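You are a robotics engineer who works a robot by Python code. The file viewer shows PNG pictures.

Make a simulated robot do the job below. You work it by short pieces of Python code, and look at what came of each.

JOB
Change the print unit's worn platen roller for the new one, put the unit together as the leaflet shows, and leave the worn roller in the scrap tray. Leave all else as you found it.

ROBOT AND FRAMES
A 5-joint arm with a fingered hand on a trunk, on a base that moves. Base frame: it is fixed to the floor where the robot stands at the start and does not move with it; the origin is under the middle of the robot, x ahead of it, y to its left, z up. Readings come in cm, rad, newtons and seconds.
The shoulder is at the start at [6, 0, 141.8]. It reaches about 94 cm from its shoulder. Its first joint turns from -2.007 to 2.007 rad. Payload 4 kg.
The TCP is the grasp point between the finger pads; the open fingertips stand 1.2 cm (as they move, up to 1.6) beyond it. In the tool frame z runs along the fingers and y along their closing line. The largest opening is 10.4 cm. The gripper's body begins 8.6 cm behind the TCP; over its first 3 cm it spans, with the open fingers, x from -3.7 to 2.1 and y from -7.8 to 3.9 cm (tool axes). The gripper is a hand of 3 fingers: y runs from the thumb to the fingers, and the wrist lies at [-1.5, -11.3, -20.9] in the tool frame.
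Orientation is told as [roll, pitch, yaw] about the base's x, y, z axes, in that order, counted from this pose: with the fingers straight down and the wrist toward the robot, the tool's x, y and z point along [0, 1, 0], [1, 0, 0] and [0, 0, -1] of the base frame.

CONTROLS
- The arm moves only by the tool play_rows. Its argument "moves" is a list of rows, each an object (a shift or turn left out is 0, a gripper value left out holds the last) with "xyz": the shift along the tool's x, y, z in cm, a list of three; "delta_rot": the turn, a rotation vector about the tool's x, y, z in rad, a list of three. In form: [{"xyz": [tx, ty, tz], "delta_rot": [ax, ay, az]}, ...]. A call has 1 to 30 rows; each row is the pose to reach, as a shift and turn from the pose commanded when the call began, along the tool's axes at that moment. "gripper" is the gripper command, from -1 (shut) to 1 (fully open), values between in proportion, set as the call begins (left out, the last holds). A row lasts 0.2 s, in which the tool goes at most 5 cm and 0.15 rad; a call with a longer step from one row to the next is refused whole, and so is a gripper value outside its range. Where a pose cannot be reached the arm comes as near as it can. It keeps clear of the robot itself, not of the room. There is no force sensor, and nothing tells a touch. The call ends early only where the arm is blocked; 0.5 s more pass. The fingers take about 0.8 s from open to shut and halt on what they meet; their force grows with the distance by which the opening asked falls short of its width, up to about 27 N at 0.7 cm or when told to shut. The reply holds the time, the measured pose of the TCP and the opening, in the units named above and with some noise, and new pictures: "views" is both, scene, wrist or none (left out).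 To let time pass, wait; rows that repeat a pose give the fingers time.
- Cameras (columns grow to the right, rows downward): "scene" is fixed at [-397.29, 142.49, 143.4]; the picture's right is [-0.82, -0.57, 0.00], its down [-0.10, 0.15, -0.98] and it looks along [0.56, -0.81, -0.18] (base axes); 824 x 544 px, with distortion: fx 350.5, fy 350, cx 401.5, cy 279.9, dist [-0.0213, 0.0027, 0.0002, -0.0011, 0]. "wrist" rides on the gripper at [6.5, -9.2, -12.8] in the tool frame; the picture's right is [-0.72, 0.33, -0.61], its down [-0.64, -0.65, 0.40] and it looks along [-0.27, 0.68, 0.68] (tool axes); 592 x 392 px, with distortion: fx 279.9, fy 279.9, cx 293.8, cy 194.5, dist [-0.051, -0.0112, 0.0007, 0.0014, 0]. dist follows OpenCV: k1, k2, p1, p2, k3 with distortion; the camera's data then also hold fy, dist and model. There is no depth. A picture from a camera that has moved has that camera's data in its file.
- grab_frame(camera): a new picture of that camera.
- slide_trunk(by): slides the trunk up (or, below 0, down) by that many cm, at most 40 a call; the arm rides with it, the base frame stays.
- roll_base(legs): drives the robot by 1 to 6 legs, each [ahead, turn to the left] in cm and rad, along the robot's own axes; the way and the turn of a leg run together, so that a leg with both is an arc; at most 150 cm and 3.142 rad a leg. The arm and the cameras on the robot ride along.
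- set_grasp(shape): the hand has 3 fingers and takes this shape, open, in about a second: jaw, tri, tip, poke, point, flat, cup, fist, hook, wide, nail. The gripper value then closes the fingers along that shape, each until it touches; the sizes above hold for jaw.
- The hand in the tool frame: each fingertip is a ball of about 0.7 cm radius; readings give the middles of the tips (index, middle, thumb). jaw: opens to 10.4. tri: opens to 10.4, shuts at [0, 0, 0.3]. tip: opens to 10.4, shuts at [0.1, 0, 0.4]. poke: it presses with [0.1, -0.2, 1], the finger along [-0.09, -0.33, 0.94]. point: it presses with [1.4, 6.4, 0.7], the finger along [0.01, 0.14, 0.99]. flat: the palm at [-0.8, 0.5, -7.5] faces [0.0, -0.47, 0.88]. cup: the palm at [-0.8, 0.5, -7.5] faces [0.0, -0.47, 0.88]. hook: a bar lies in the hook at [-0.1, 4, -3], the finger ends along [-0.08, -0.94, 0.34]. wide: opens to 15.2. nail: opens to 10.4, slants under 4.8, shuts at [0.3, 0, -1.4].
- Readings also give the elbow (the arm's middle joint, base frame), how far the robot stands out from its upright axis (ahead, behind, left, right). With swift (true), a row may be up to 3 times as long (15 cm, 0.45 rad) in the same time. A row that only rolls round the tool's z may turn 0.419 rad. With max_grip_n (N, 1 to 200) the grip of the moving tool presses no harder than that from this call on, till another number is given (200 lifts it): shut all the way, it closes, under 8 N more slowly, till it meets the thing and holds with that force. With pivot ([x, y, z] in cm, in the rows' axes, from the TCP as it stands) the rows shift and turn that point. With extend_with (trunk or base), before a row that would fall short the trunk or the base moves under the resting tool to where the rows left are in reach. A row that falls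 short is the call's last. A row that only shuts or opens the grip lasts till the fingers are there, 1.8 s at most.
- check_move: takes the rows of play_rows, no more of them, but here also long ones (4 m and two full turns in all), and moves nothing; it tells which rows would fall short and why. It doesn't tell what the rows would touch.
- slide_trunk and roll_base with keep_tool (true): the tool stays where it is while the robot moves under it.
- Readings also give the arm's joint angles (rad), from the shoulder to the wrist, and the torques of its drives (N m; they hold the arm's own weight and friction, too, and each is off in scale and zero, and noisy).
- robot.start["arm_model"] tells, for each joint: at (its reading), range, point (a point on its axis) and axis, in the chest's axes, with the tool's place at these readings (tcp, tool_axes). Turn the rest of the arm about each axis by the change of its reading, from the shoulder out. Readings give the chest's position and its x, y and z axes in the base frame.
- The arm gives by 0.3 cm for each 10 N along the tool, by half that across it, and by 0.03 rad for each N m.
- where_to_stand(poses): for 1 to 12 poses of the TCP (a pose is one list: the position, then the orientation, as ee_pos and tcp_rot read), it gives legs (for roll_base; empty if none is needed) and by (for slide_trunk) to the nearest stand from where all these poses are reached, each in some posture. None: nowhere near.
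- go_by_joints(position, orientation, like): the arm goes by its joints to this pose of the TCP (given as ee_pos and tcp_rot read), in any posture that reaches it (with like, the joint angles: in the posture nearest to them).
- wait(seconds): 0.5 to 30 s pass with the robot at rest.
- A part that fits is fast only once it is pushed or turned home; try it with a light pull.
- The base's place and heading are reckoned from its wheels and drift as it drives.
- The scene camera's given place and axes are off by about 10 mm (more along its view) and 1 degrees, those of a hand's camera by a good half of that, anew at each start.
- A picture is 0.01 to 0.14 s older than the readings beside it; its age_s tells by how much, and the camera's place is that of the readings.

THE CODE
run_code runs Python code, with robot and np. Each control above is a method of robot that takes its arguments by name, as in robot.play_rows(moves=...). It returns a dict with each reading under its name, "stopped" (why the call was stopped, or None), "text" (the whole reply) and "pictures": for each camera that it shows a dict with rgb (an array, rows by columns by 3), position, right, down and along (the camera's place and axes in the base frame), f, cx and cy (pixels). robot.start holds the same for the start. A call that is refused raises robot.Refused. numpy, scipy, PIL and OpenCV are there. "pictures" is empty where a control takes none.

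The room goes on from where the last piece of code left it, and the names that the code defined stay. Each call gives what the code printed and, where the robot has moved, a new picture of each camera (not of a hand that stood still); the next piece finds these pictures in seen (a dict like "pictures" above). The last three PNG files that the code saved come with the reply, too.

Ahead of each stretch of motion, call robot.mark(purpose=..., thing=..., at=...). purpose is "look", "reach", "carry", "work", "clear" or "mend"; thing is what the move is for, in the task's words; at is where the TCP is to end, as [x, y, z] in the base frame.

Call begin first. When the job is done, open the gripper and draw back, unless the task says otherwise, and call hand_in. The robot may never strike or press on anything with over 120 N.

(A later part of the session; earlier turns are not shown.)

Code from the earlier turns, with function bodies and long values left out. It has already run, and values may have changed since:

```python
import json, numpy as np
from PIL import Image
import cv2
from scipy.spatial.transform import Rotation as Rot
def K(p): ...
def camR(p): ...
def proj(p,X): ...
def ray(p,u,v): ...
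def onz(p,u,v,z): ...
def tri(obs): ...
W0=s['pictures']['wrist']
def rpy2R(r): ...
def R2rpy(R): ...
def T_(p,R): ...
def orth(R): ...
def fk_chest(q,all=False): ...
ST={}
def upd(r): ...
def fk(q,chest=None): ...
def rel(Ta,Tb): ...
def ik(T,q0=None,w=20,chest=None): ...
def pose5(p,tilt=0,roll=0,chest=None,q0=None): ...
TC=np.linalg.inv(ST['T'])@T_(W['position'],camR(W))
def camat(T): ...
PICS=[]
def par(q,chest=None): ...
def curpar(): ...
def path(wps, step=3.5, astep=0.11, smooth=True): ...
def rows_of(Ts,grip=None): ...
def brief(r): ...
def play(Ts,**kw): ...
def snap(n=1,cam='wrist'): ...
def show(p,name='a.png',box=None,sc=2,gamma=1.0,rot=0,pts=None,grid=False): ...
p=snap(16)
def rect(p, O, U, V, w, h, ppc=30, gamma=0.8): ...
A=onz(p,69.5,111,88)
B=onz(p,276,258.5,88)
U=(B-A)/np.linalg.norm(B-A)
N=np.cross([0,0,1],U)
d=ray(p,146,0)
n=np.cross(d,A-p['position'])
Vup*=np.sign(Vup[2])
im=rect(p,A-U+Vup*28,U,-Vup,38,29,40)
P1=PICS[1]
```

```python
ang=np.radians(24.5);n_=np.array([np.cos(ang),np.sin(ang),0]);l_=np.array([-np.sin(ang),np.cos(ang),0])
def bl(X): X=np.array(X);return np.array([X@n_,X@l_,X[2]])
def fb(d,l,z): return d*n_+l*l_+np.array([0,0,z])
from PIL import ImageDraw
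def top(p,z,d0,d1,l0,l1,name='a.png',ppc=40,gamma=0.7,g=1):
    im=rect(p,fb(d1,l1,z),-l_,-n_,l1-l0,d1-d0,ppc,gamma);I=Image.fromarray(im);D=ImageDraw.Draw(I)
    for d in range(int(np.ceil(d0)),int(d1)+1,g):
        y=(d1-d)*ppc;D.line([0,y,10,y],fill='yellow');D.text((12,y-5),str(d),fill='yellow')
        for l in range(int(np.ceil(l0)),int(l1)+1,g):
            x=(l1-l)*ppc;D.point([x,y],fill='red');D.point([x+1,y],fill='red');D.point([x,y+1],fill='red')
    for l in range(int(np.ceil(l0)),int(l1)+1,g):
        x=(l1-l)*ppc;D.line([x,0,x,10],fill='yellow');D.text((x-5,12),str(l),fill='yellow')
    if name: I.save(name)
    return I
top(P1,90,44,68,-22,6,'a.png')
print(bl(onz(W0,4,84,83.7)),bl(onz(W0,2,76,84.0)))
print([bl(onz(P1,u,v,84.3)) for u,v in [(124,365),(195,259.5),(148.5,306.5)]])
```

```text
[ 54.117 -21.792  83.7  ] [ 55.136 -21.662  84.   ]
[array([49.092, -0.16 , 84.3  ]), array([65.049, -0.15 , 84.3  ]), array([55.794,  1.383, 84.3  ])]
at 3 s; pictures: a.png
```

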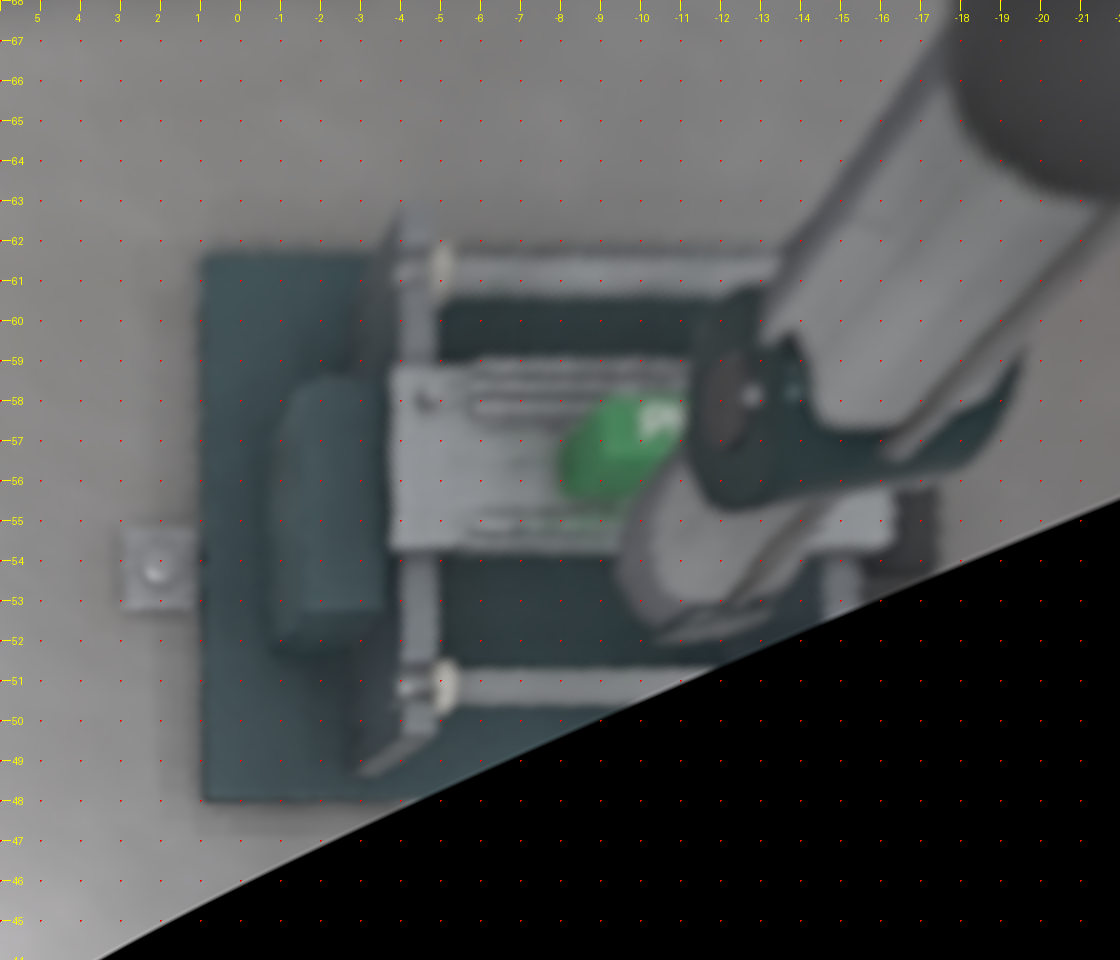

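```python
def chest_after(L,phi,dz=0):
    x,y,h=ST['r']['robot x, y, heading'];c=2*L/phi*np.sin(phi/2)
    return T_([x+c*np.cos(h+phi/2),y+c*np.sin(h+phi/2),ST['chest'][2,3]+dz],Rot.from_euler('z',h+phi).as_matrix())
print(ST['r']['text'])
for L,phi in ((9.5,-0.6),(10.5,-0.5),(12,-0.4)):
  for dz in (0,-12):
    C=chest_after(L,phi,dz);print('L',L,phi,dz,'shoulder',bl((C@[6,0,0,1])[:3]))
    for nm,P,t,ro in (('head',fb(56,-9.8,92),0,0),('up',fb(56,-9.8,106),0,0),('rest',fb(53,11,87),0,0),('tray',fb(77.7,-42.4,86),0.35,0),('new',fb(58.5,-41.6,87),-0.645,2.57),('new-',fb(58.5,-41.6,87),-0.645,-2.57),('newup',fb(58.5,-41.6,97),-0.645,2.57)):
        T,q=pose5(P,t,ro,chest=C,q0=np.array([-0.5,1.0,1.5,0,ro]));print('  ',nm,q,'x axis',bl(T[:3,0]))
```

```text
time: 3.1
ee_pos: [48.08, 21.8, 111.65]
tcp_rot: [-0.004, -0.146, 0.45]
grip_width: 10.36
shape: jaw
fingertips: [[0.65, 5.71, 0.32], [-1.2, 5.94, 0.37], [-0.01, -5.89, 0.21]]
joint angles: [-0.445, 0.696, 0.0, 2.311, 0.0, -0.658, -0.005]
joint torques: [0.03, -13.31, -1.23, -2.02, -0.14, -0.86, 0.16]
elbow: [28.13, 10.37, 165.31]
joints allow a turn about the tool's z of: [0.0, 0.0]
trunk travel left (down, up): [-93.1, 5.9]
robot x, y, heading: [-0.04, 0.06, 0.003]
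stands out: [55.4, 28.6, 32.6, 32.6]
chest position: [0.01, 0.01, 141.66]
chest axes: [[1.0, 0.0, -0.0001], [0.0, 1.0, -0.0003], [0.0001, 0.0003, 1.0]]
L 9.5 -0.6 0 shoulder [ 10.112 -11.259 141.66 ]
   head [-1.023  1.258  1.958 -0.72  -0.   ] x axis [ 0.001  1.    -0.   ]
   up [-1.023  0.827  2.221 -0.553 -0.   ] x axis [ 0.001  1.    -0.   ]
   rest [-1.472  1.408  1.758 -0.671 -0.   ] x axis [-0.433  0.901 -0.   ]
   tray [-0.573  1.944  0.472 -0.27  -0.   ] x axis [ 0.437  0.9   -0.   ]
   new [-0.453  1.493  1.186  0.462  2.57 ] x axis [ 0. -1.  0.]
   new- [-0.52   1.524  1.1    0.516 -2.57 ] x axis [-0.88  -0.475 -0.   ]
   newup [-0.453  1.217  1.428  0.496  2.57 ] x axis [ 0. -1.  0.]
L 9.5 -0.6 -12 shoulder [ 10.112 -11.259 129.66 ]
   head [-1.023  0.891  2.193 -0.588 -0.   ] x axis [ 0.001  1.    -0.   ]
   up [-1.023  0.451  2.319 -0.273 -0.   ] x axis [ 0.001  1.    -0.   ]
   rest [-1.472  1.055  2.034 -0.594  0.   ] x axis [-0.433  0.901 -0.   ]
   tray [-0.573  1.466  1.1   -0.421  0.   ] x axis [ 0.437  0.9   -0.   ]
   new [-0.453  1.166  1.463  0.512  2.57 ] x axis [ 0. -1.  0.]
   new- [-0.52   1.194  1.39   0.556 -2.57 ] x axis [-0.88  -0.475 -0.   ]
   newup [-0.453  0.929  1.584  0.629  2.57 ] x axis [ 0. -1.  0.]
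L 10.5 -0.5 0 shoulder [ 11.716 -11.209 141.66 ]
   head [-0.922  1.257  2.004 -0.765 -0.   ] x axis [ 0.002  1.    -0.   ]
   up [-0.922  0.818  2.271 -0.593 -0.   ] x axis [ 0.002  1.    -0.   ]
   rest [-1.386  1.406  1.801 -0.711 -0.   ] x axis [-0.445  0.895 -0.   ]
   tray [-0.462  1.859  0.662 -0.375 -0.   ] x axis [ 0.446  0.895 -0.   ]
   new [-0.337  1.469  1.254  0.418  2.57 ] x axis [-0.016 -1.     0.   ]
   new- [-0.405  1.497  1.174  0.47  -2.57 ] x axis [-0.887 -0.462 -0.   ]
   newup [-0.337  1.194  1.489  0.458  2.57 ] x axis [-0.016 -1.     0.   ]
L 10.5 -0.5 -12 shoulder [ 11.716 -11.209 129.66 ]
   head [-0.922  0.883  2.242 -0.629 -0.   ] x axis [ 0.002  1.    -0.   ]
   up [-0.922  0.426  2.371 -0.301 -0.   ] x axis [ 0.002  1.    -0.   ]
   rest [-1.386  1.049  2.079 -0.632 -0.   ] x axis [-0.445  0.895 -0.   ]
   tray [-0.462  1.434  1.182 -0.471  0.   ] x axis [ 0.446  0.895 -0.   ]
   new [-0.337  1.143  1.523  0.475  2.57 ] x axis [-0.016 -1.     0.   ]
   new- [-0.405  1.17   1.453  0.518 -2.57 ] x axis [-0.887 -0.462 -0.   ]
   newup [-0.337  0.903  1.642  0.596  2.57 ] x axis [-0.016 -1.     0.   ]
L 12 -0.4 0 shoulder [ 13.731 -11.305 141.66 ]
   head [-0.824  1.26   2.058 -0.822 -0.   ] x axis [ 0.  1. -0.]
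   up [-0.824  0.809  2.331 -0.645 -0.   ] x axis [ 0.  1. -0.]
   rest [-1.308  1.405  1.85  -0.759 -0.   ] x axis [-0.465  0.886 -0.   ]
   tray [-0.351  1.791  0.826 -0.472 -0.   ] x axis [ 0.456  0.89  -0.   ]
   new [-0.218  1.441  1.336  0.363  2.57 ] x axis [-0.035 -0.999  0.   ]
   new- [-0.288  1.465  1.263  0.412 -2.57 ] x axis [-0.895 -0.447 -0.   ]
   newup [-0.218  1.167  1.564  0.41   2.57 ] x axis [-0.035 -0.999  0.   ]
L 12 -0.4 -12 shoulder [ 13.731 -11.305 129.66 ]
   head [-0.824  0.877  2.301 -0.683 -0.   ] x axis [ 0.  1. -0.]
   up [-0.824  0.395  2.436 -0.335 -0.   ] x axis [ 0.  1. -0.]
   rest [-1.308  1.044  2.13  -0.679 -0.   ] x axis [-0.465  0.886 -0.   ]
   tray [-0.351  1.398  1.28  -0.532  0.   ] x axis [ 0.456  0.89  -0.   ]
   new [-0.218  1.115  1.598  0.428  2.57 ] x axis [-0.035 -0.999  0.   ]
   new- [-0.288  1.14   1.532  0.47  -2.57 ] x axis [-0.895 -0.447 -0.   ]
   newup [-0.218  0.87   1.715  0.555  2.57 ] x axis [-0.035 -0.999  0.   ]
at 3 s; pictures: none, as the robot has not moved
```

```python
C=chest_after(10.5,-0.5);Tn=fk(ST['q'],C)
robot.mark(purpose='reach',thing='print unit (stand square to it)',at=[float(x) for x in Tn[:3,3]])
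Tloc=np.linalg.inv(ST['chest'])@ST['cmd']
r=robot.roll_base(legs=[[10.5,-0.5]]);upd(r);print(r['text'])
ST['cmd']=ST['chest']@Tloc;print(ST['cmd'],ST['T'])
print('shoulder',bl((ST['chest']@[6,0,0,1])[:3]))
p=snap(8);show(p,'a.png',sc=2.5,gamma=0.7)
```

```text
time: 5.2
ee_pos: [62.6, -5.92, 111.7]
tcp_rot: [-0.001, -0.146, -0.045]
grip_width: 10.36
shape: jaw
fingertips: [[0.65, 5.71, 0.32], [-1.2, 5.94, 0.37], [-0.01, -5.89, 0.21]]
joint angles: [-0.449, 0.695, 0.0, 2.313, 0.0, -0.66, -0.002]
joint torques: [0.04, -13.53, -0.94, -1.83, -0.1, -0.68, 0.14]
elbow: [39.76, -6.49, 165.32]
trunk travel left (down, up): [-93.1, 5.9]
robot x, y, heading: [9.79, -2.14, -0.492]
stands out: [55.4, 28.6, 32.6, 32.6]
chest position: [9.97, -2.49, 141.77]
chest axes: [[0.8807, -0.4737, -0.0007], [0.4737, 0.8807, 0.0001], [0.0006, -0.0004, 1.0]]
[[  0.044   0.988   0.149  62.646]
 [  0.999  -0.044  -0.007  -5.936]
 [ -0.      0.149  -0.989 112.11 ]
 [  0.      0.      0.      1.   ]] [[  0.045   0.988   0.145  62.6  ]
 [  0.999  -0.045  -0.008  -5.92 ]
 [ -0.001   0.145  -0.989 111.7  ]
 [  0.      0.      0.      1.   ]]
shoulder [ 11.677 -11.172 141.77 ]
pic 2 [ 51.75   1.   123.13]
at 5 s; pictures: scene, wrist, a.png
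```

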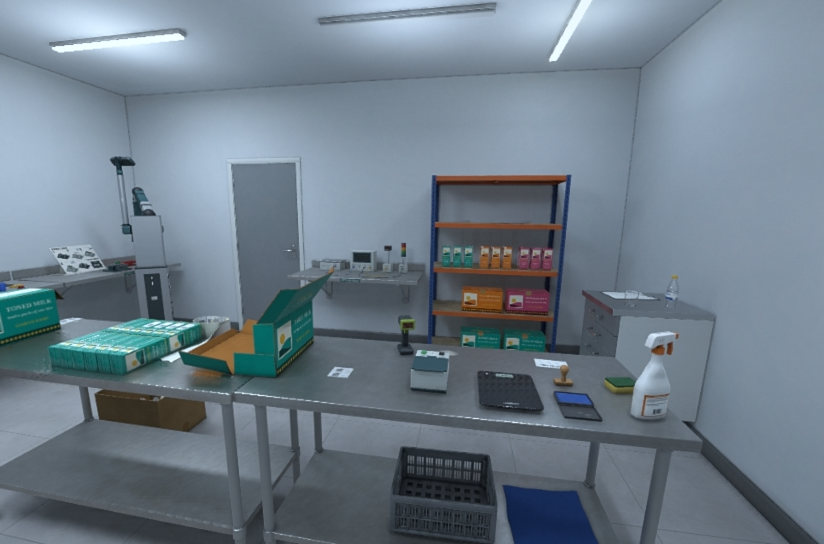

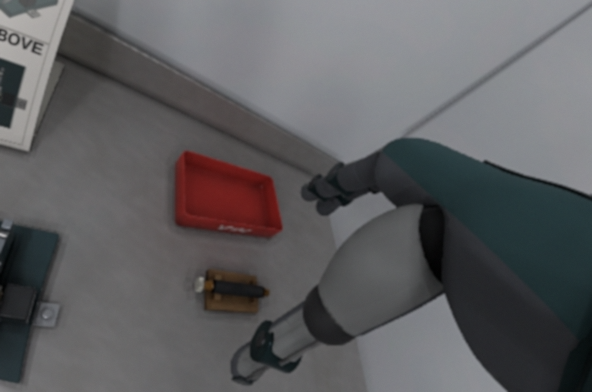

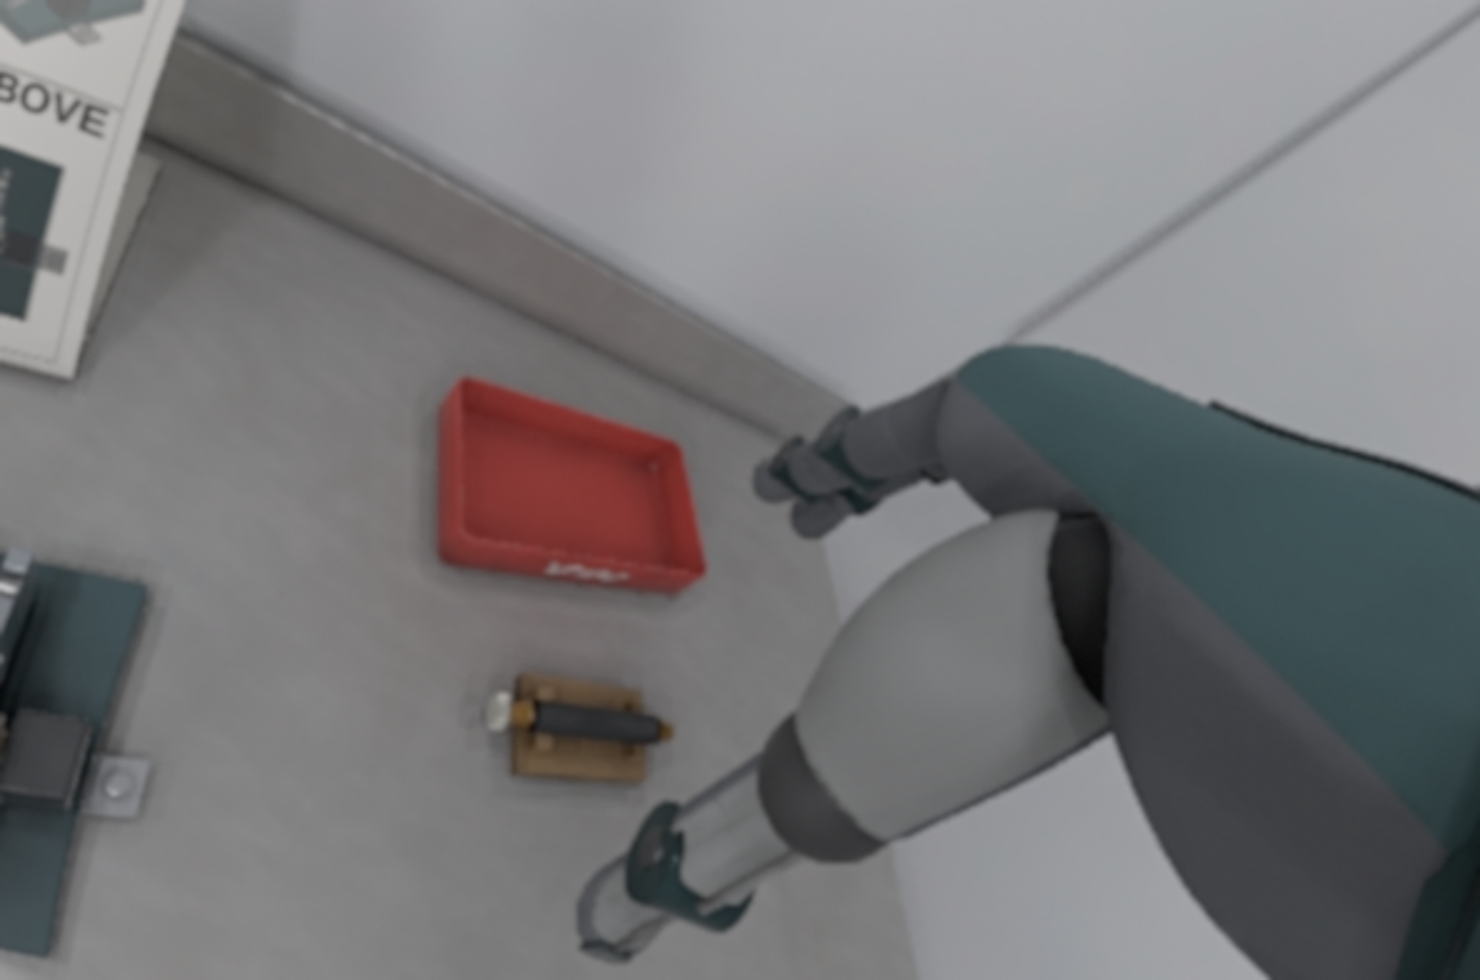

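```python
P2=PICS[2]
show(P2,'a.png',(180,255,290,325),12,0.7,grid=10)
show(P2,'b.png',(0,205,80,392),6,0.6,grid=10)
top(P2,86.5,50,68,-52,-32,'c.png',ppc=50)
print([bl(onz(P2,u,v,84.3)) for u,v in [(59,234),(20,382),(47,314)]], bl(onz(P2,30,151,83.7)),bl(onz(P1,276,258.5,83.7)))
print(tri([(W0,156.5,78.5),(P1,397,370),(P2,270,237)]))
print(tri([(W0,166,65),(P1,412.5,367.5),(P2,282,229)]))
print(tri([(P1,276,258.5),(P2,29.5,151.5)]))
print('gear',bl(tri([(W0,120,79),(P2,199.5,284)])[0]),'end',bl(tri([(W0,178,100.3),(P2,266.5,292)])[0]))
```

```text
[array([ 65.068, -19.851,  84.3  ]), array([ 49.144, -20.062,  84.3  ]), array([ 55.908, -21.145,  84.3  ])] [ 75.771 -13.201  83.7  ] [ 75.953 -13.16   83.7  ]
(array([ 88.328, -17.672,  83.53 ]), [array([0.3, 0.7]), array([ 1.1, -0.4]), array([-1.2,  0.1])])
(array([ 88.565, -17.856,  87.188]), [array([0.5, 0.4]), array([ 0.5, -0.4]), array([-0.8,  0.1])])
(array([74.429, 19.473, 83.703]), [array([-0.3,  0.5]), array([ 0.1, -0.8])])
gear [ 61.131 -37.686  85.547] end [ 61.18  -49.519  85.635]
at 5 s; pictures: a.png, b.png, c.png
```

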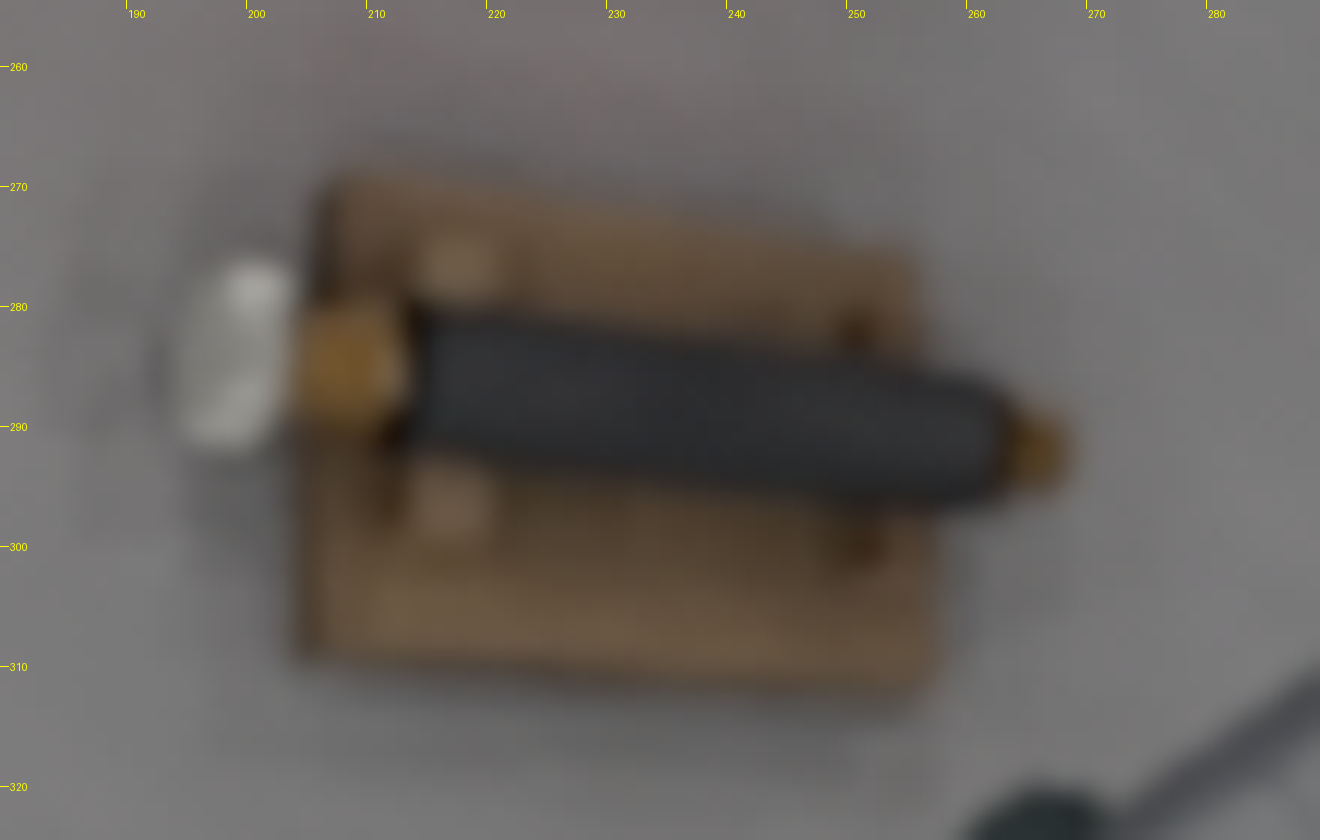

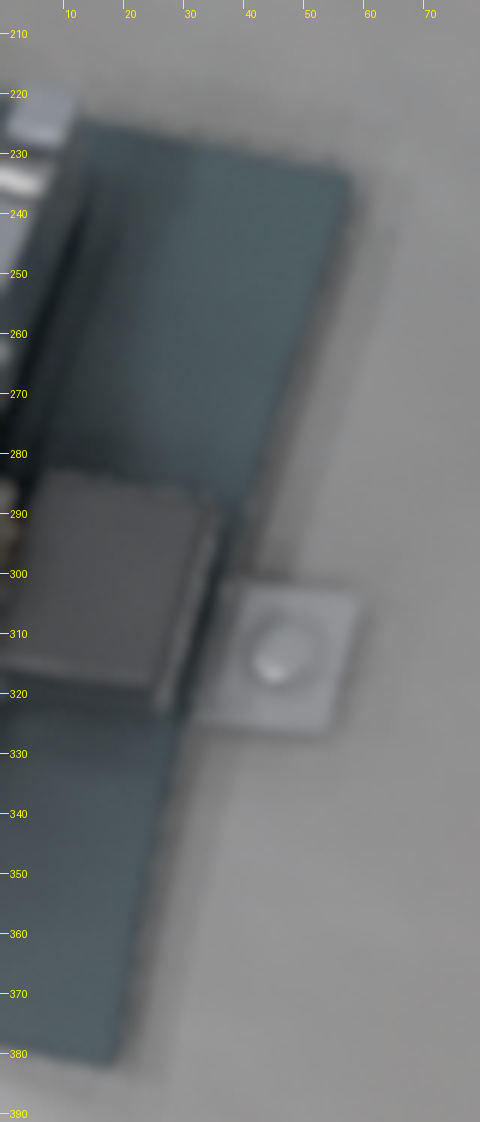

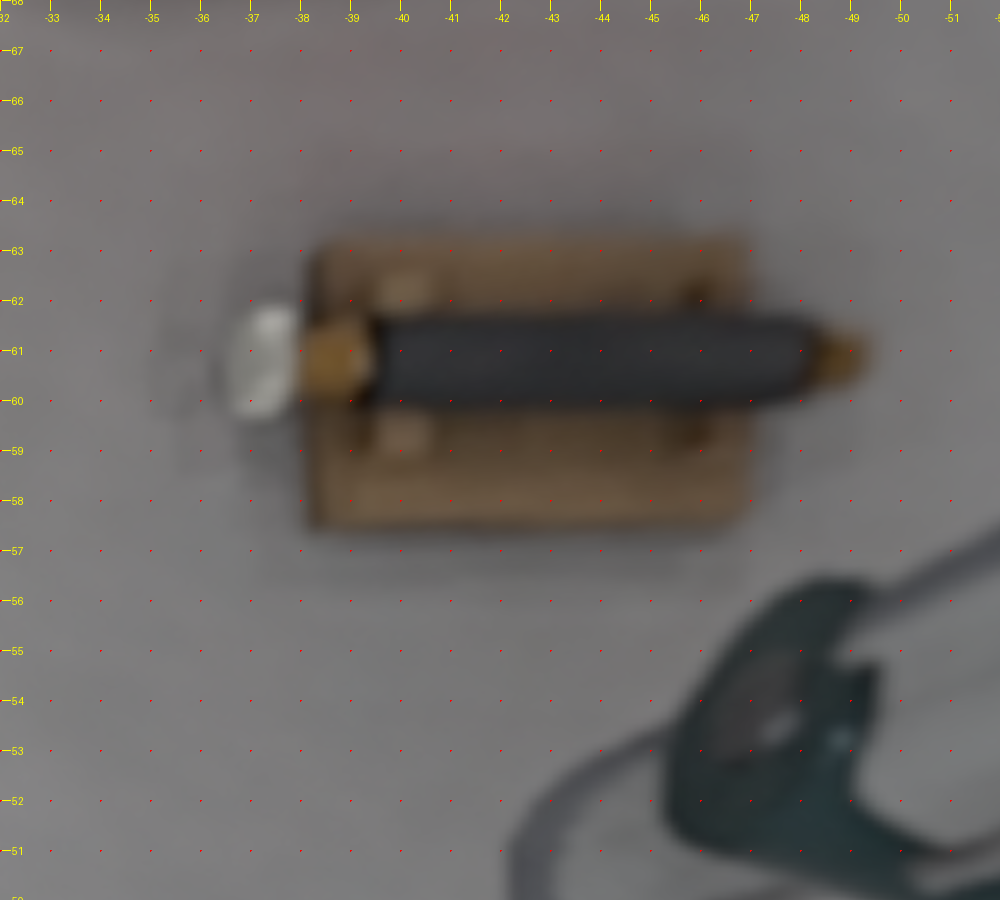

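```python
box=[fb(d,l,z) for d,l,z in [(49,0,84.3),(65,0,84.3),(65,-20,84.3),(49,-20,84.3),(54.3,-4,90),(59,-4,90),(59,-16,90),(54.3,-16,90),(56.5,-10,92)]]
ims=[]
for d,l,z,t in ((46,-18,102,-0.1),(49,-18,101,-0.2),(50,-16,100,-0.25),(48,-20,100,-0.15)):
    T,q=pose5(fb(d,l,z),t,0);uv=proj(camat(T),box);print(q)
    im=np.clip(P2['rgb'],0,255).astype(np.uint8).copy()
    cv2.polylines(im,[uv[:4].astype(np.int32)],True,(0,255,255),1);cv2.polylines(im,[uv[4:8].astype(np.int32)],True,(255,255,0),1);cv2.circle(im,tuple(int(x) for x in uv[8]),3,(0,255,0),-1)
    ims.append(im)
Image.fromarray(np.vstack([np.hstack(ims[:2]),np.hstack(ims[2:])])).save('a.png')
```

```text
[-0.68   0.917  2.427 -0.748 -0.   ]
[-0.699  0.919  2.28  -0.504  0.   ]
[-0.755  0.946  2.215 -0.415  0.   ]
[-0.641  0.965  2.304 -0.623  0.   ]
at 5 s; pictures: a.png
```

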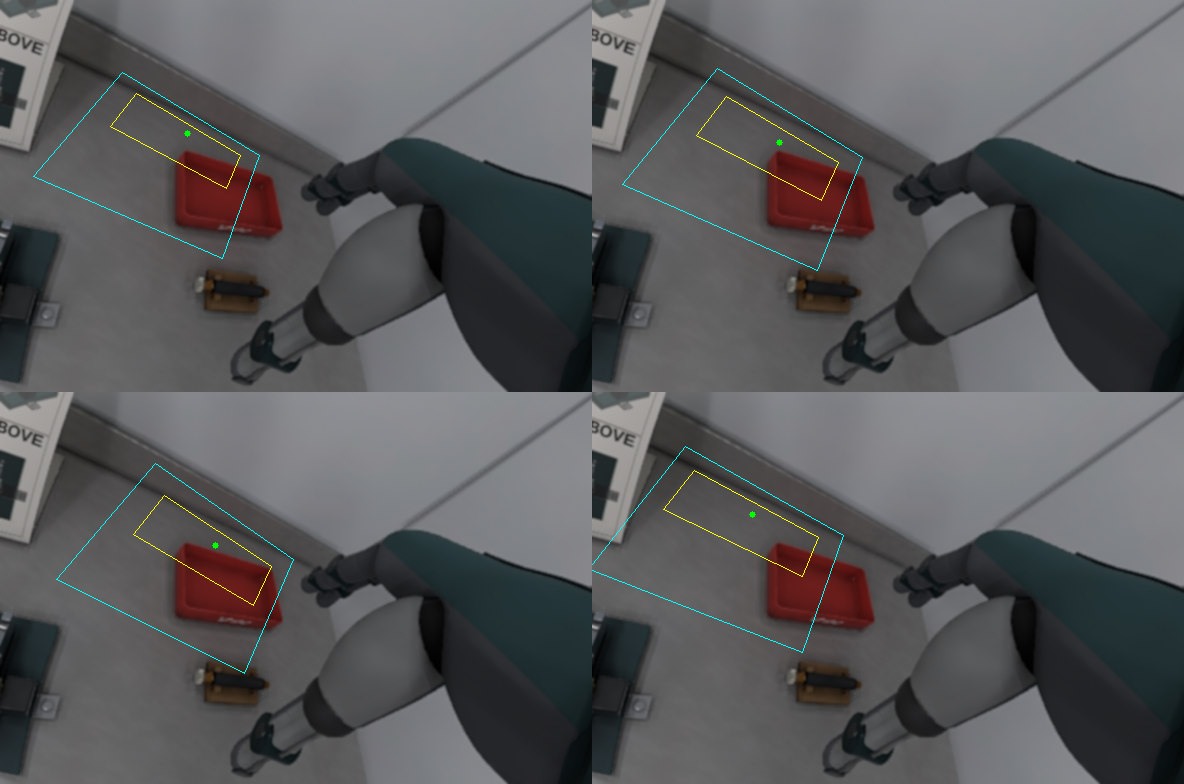

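```python
def B(d,l,z,t=0,ro=0): return np.r_[fb(d,l,z),t,ro]
def mark(pu,th,P): robot.mark(purpose=pu,thing=th,at=[float(x) for x in P[:3]])
g=B(53,-16.5,101,-0.1)
Ts=path([g]);mark('reach','print head (green grip)',g)
r=play(Ts)
P3=snap(12);show(P3,'a.png',(20,40,360,340),4.5,0.7,grid=20)
top(P3,90,46,68,-24,3,'b.png',ppc=45)
```

```text
t 7.4 pos [54.82, 7.22, 101.07] rot [0.001, 0.098, 0.267] w 10.36 q [-0.763, 0.949, 0.0, 2.225, 0.0, -0.581, 0.003] tau [0.09, -14.29, -1.14, -0.88, -0.13, -0.57, 0.16] stopped None
err base [-0.25   0.256  0.07 ] rot [-0.002  0.001 -0.004]
pic 3 [ 45.4   11.43 114.8 ]
at 7 s; pictures: scene, wrist, a.png, b.png
```

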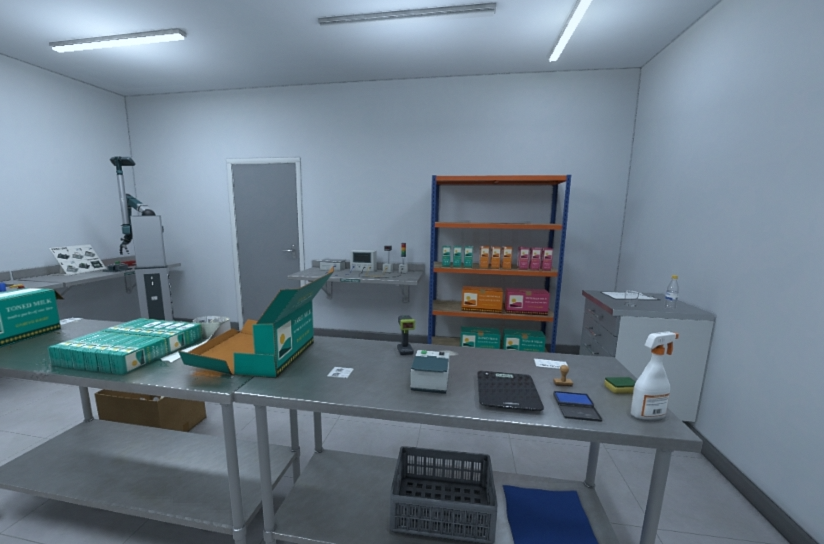

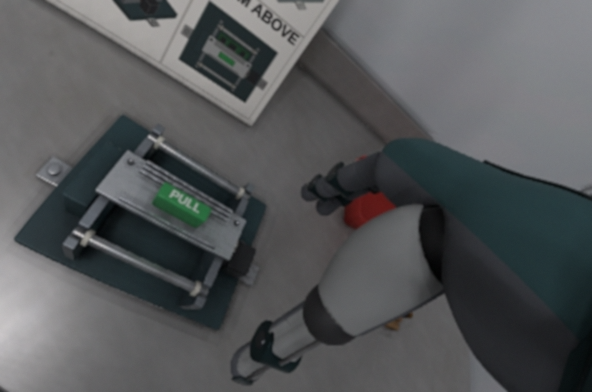

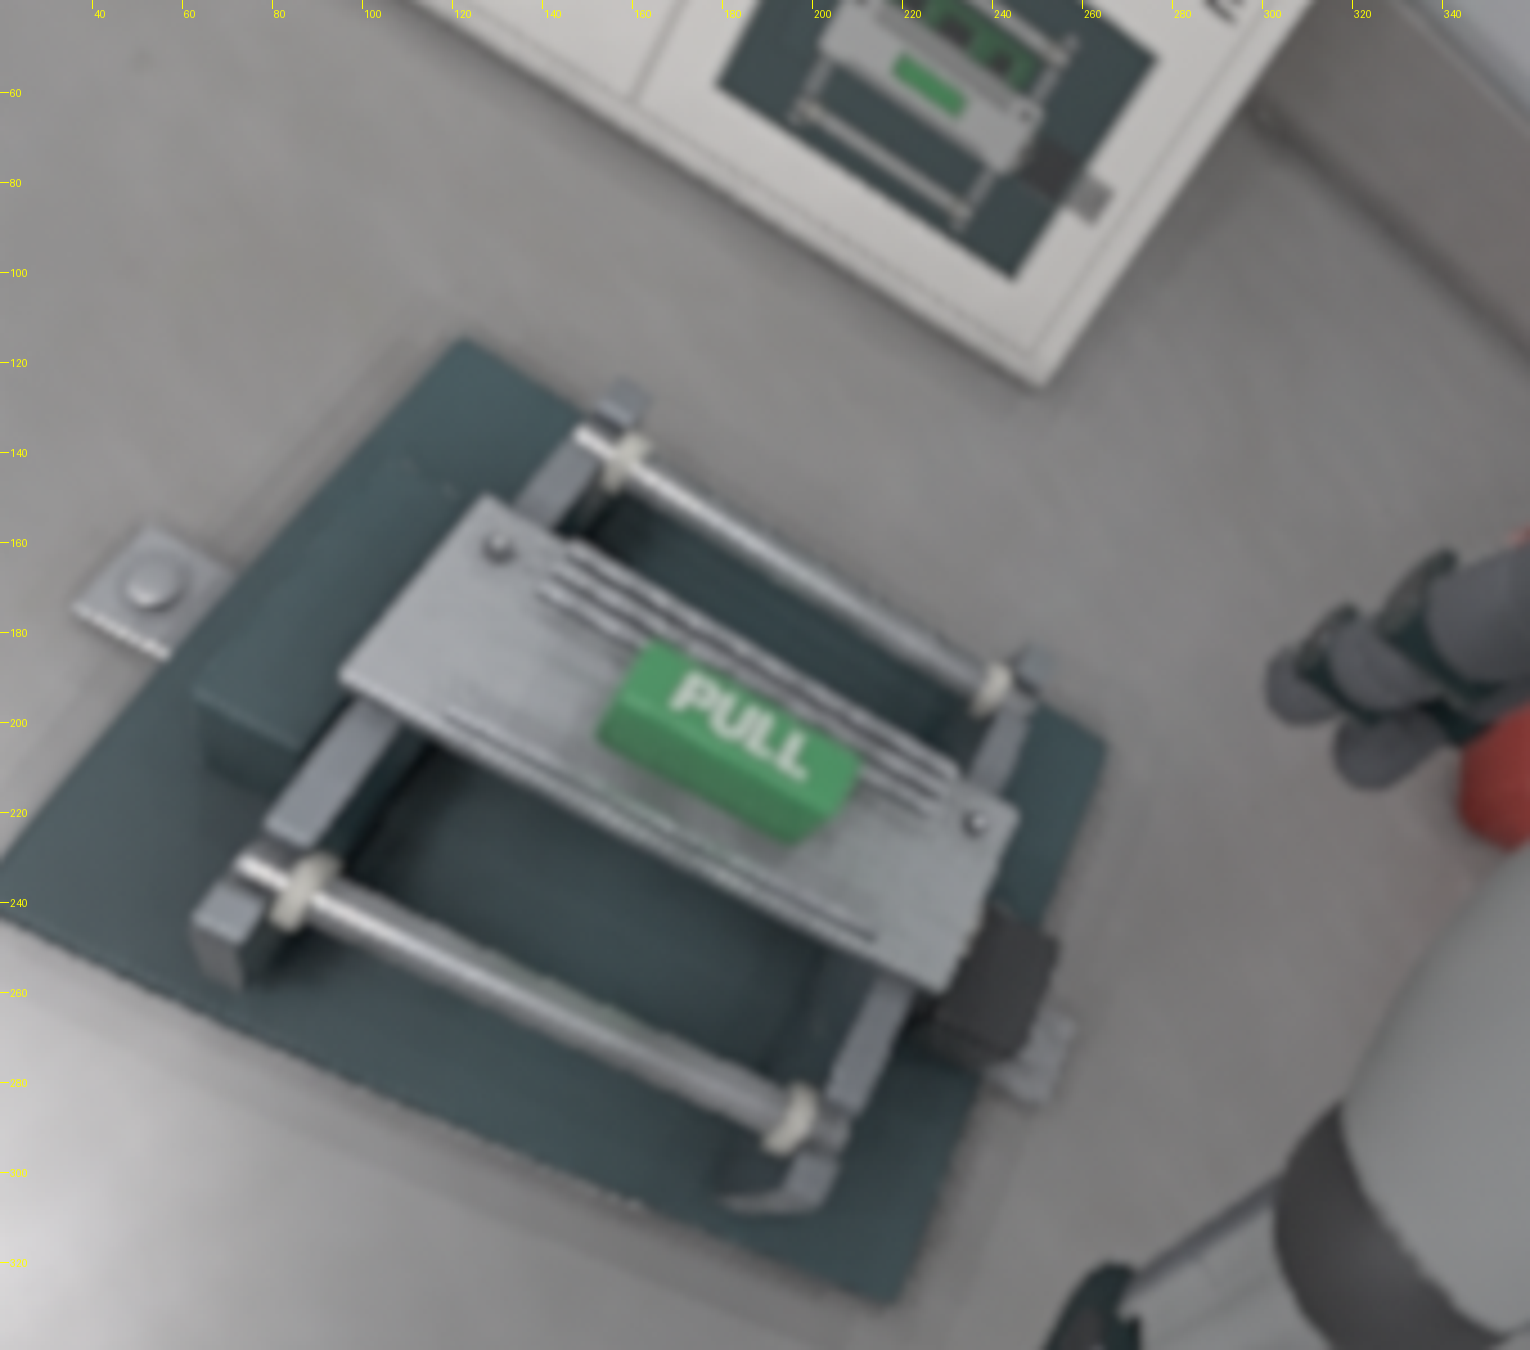

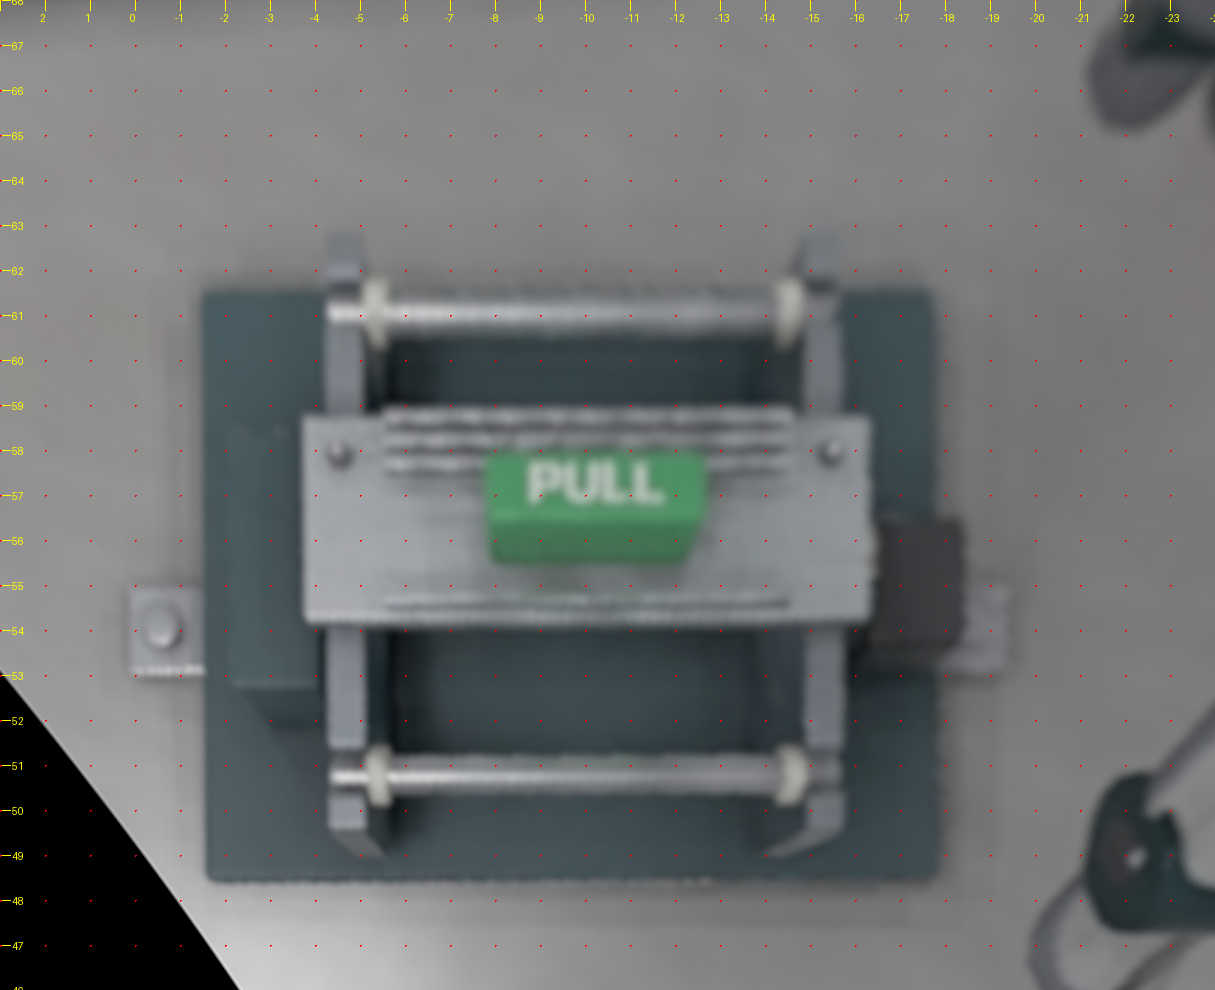

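```python
# nominal camera in tool frame
Rn=orth(np.array([[-0.72,0.33,-0.61],[-0.64,-0.65,0.40],[-0.27,0.68,0.68]]).T)
print(TC, Rot.from_matrix(Rn.T@TC[:3,:3]).as_rotvec())
for P in (P1,P2,P3): print(P['position'],P['age_s'])
print(np.linalg.inv(ST['T'])@T_(P3['position'],camR(P3)))
ct=camat(np.eye(4))
tips=np.array(ST['r']['fingertips']);uv=proj(ct,tips);print(uv,[0.7*279.9/np.linalg.norm(t-ct['position']) for t in tips])
show(P3,'a.png',(290,160,360,225),14,0.6,pts=uv,grid=10)
show(P3,'b.png',(220,315,310,392),12,0.6,pts=uv,grid=10)
show(P1,'c.png',(125,255,275,392),9,0.7,grid=10)
```

```text
[[ -0.72   -0.64   -0.27    6.33 ]
 [  0.326  -0.654   0.682  -9.333]
 [ -0.613   0.403   0.68  -12.796]
 [  0.      0.      0.      1.   ]] [0.    0.003 0.002]
[ 35.19  22.97 123.15] 0.092
[ 51.75   1.   123.13] 0.067
[ 45.4   11.43 114.8 ] 0.081
[[ -0.721  -0.64   -0.267   6.559]
 [  0.326  -0.653   0.683  -9.281]
 [ -0.612   0.405   0.679 -12.877]
 [  0.      0.      0.      1.   ]]
[[306.677 181.987]
 [324.252 196.167]
 [245.169 344.7  ]] [np.float64(9.442070329445768), np.float64(9.10251341330861), np.float64(13.173314631288047)]
at 7 s; pictures: a.png, b.png, c.png
```

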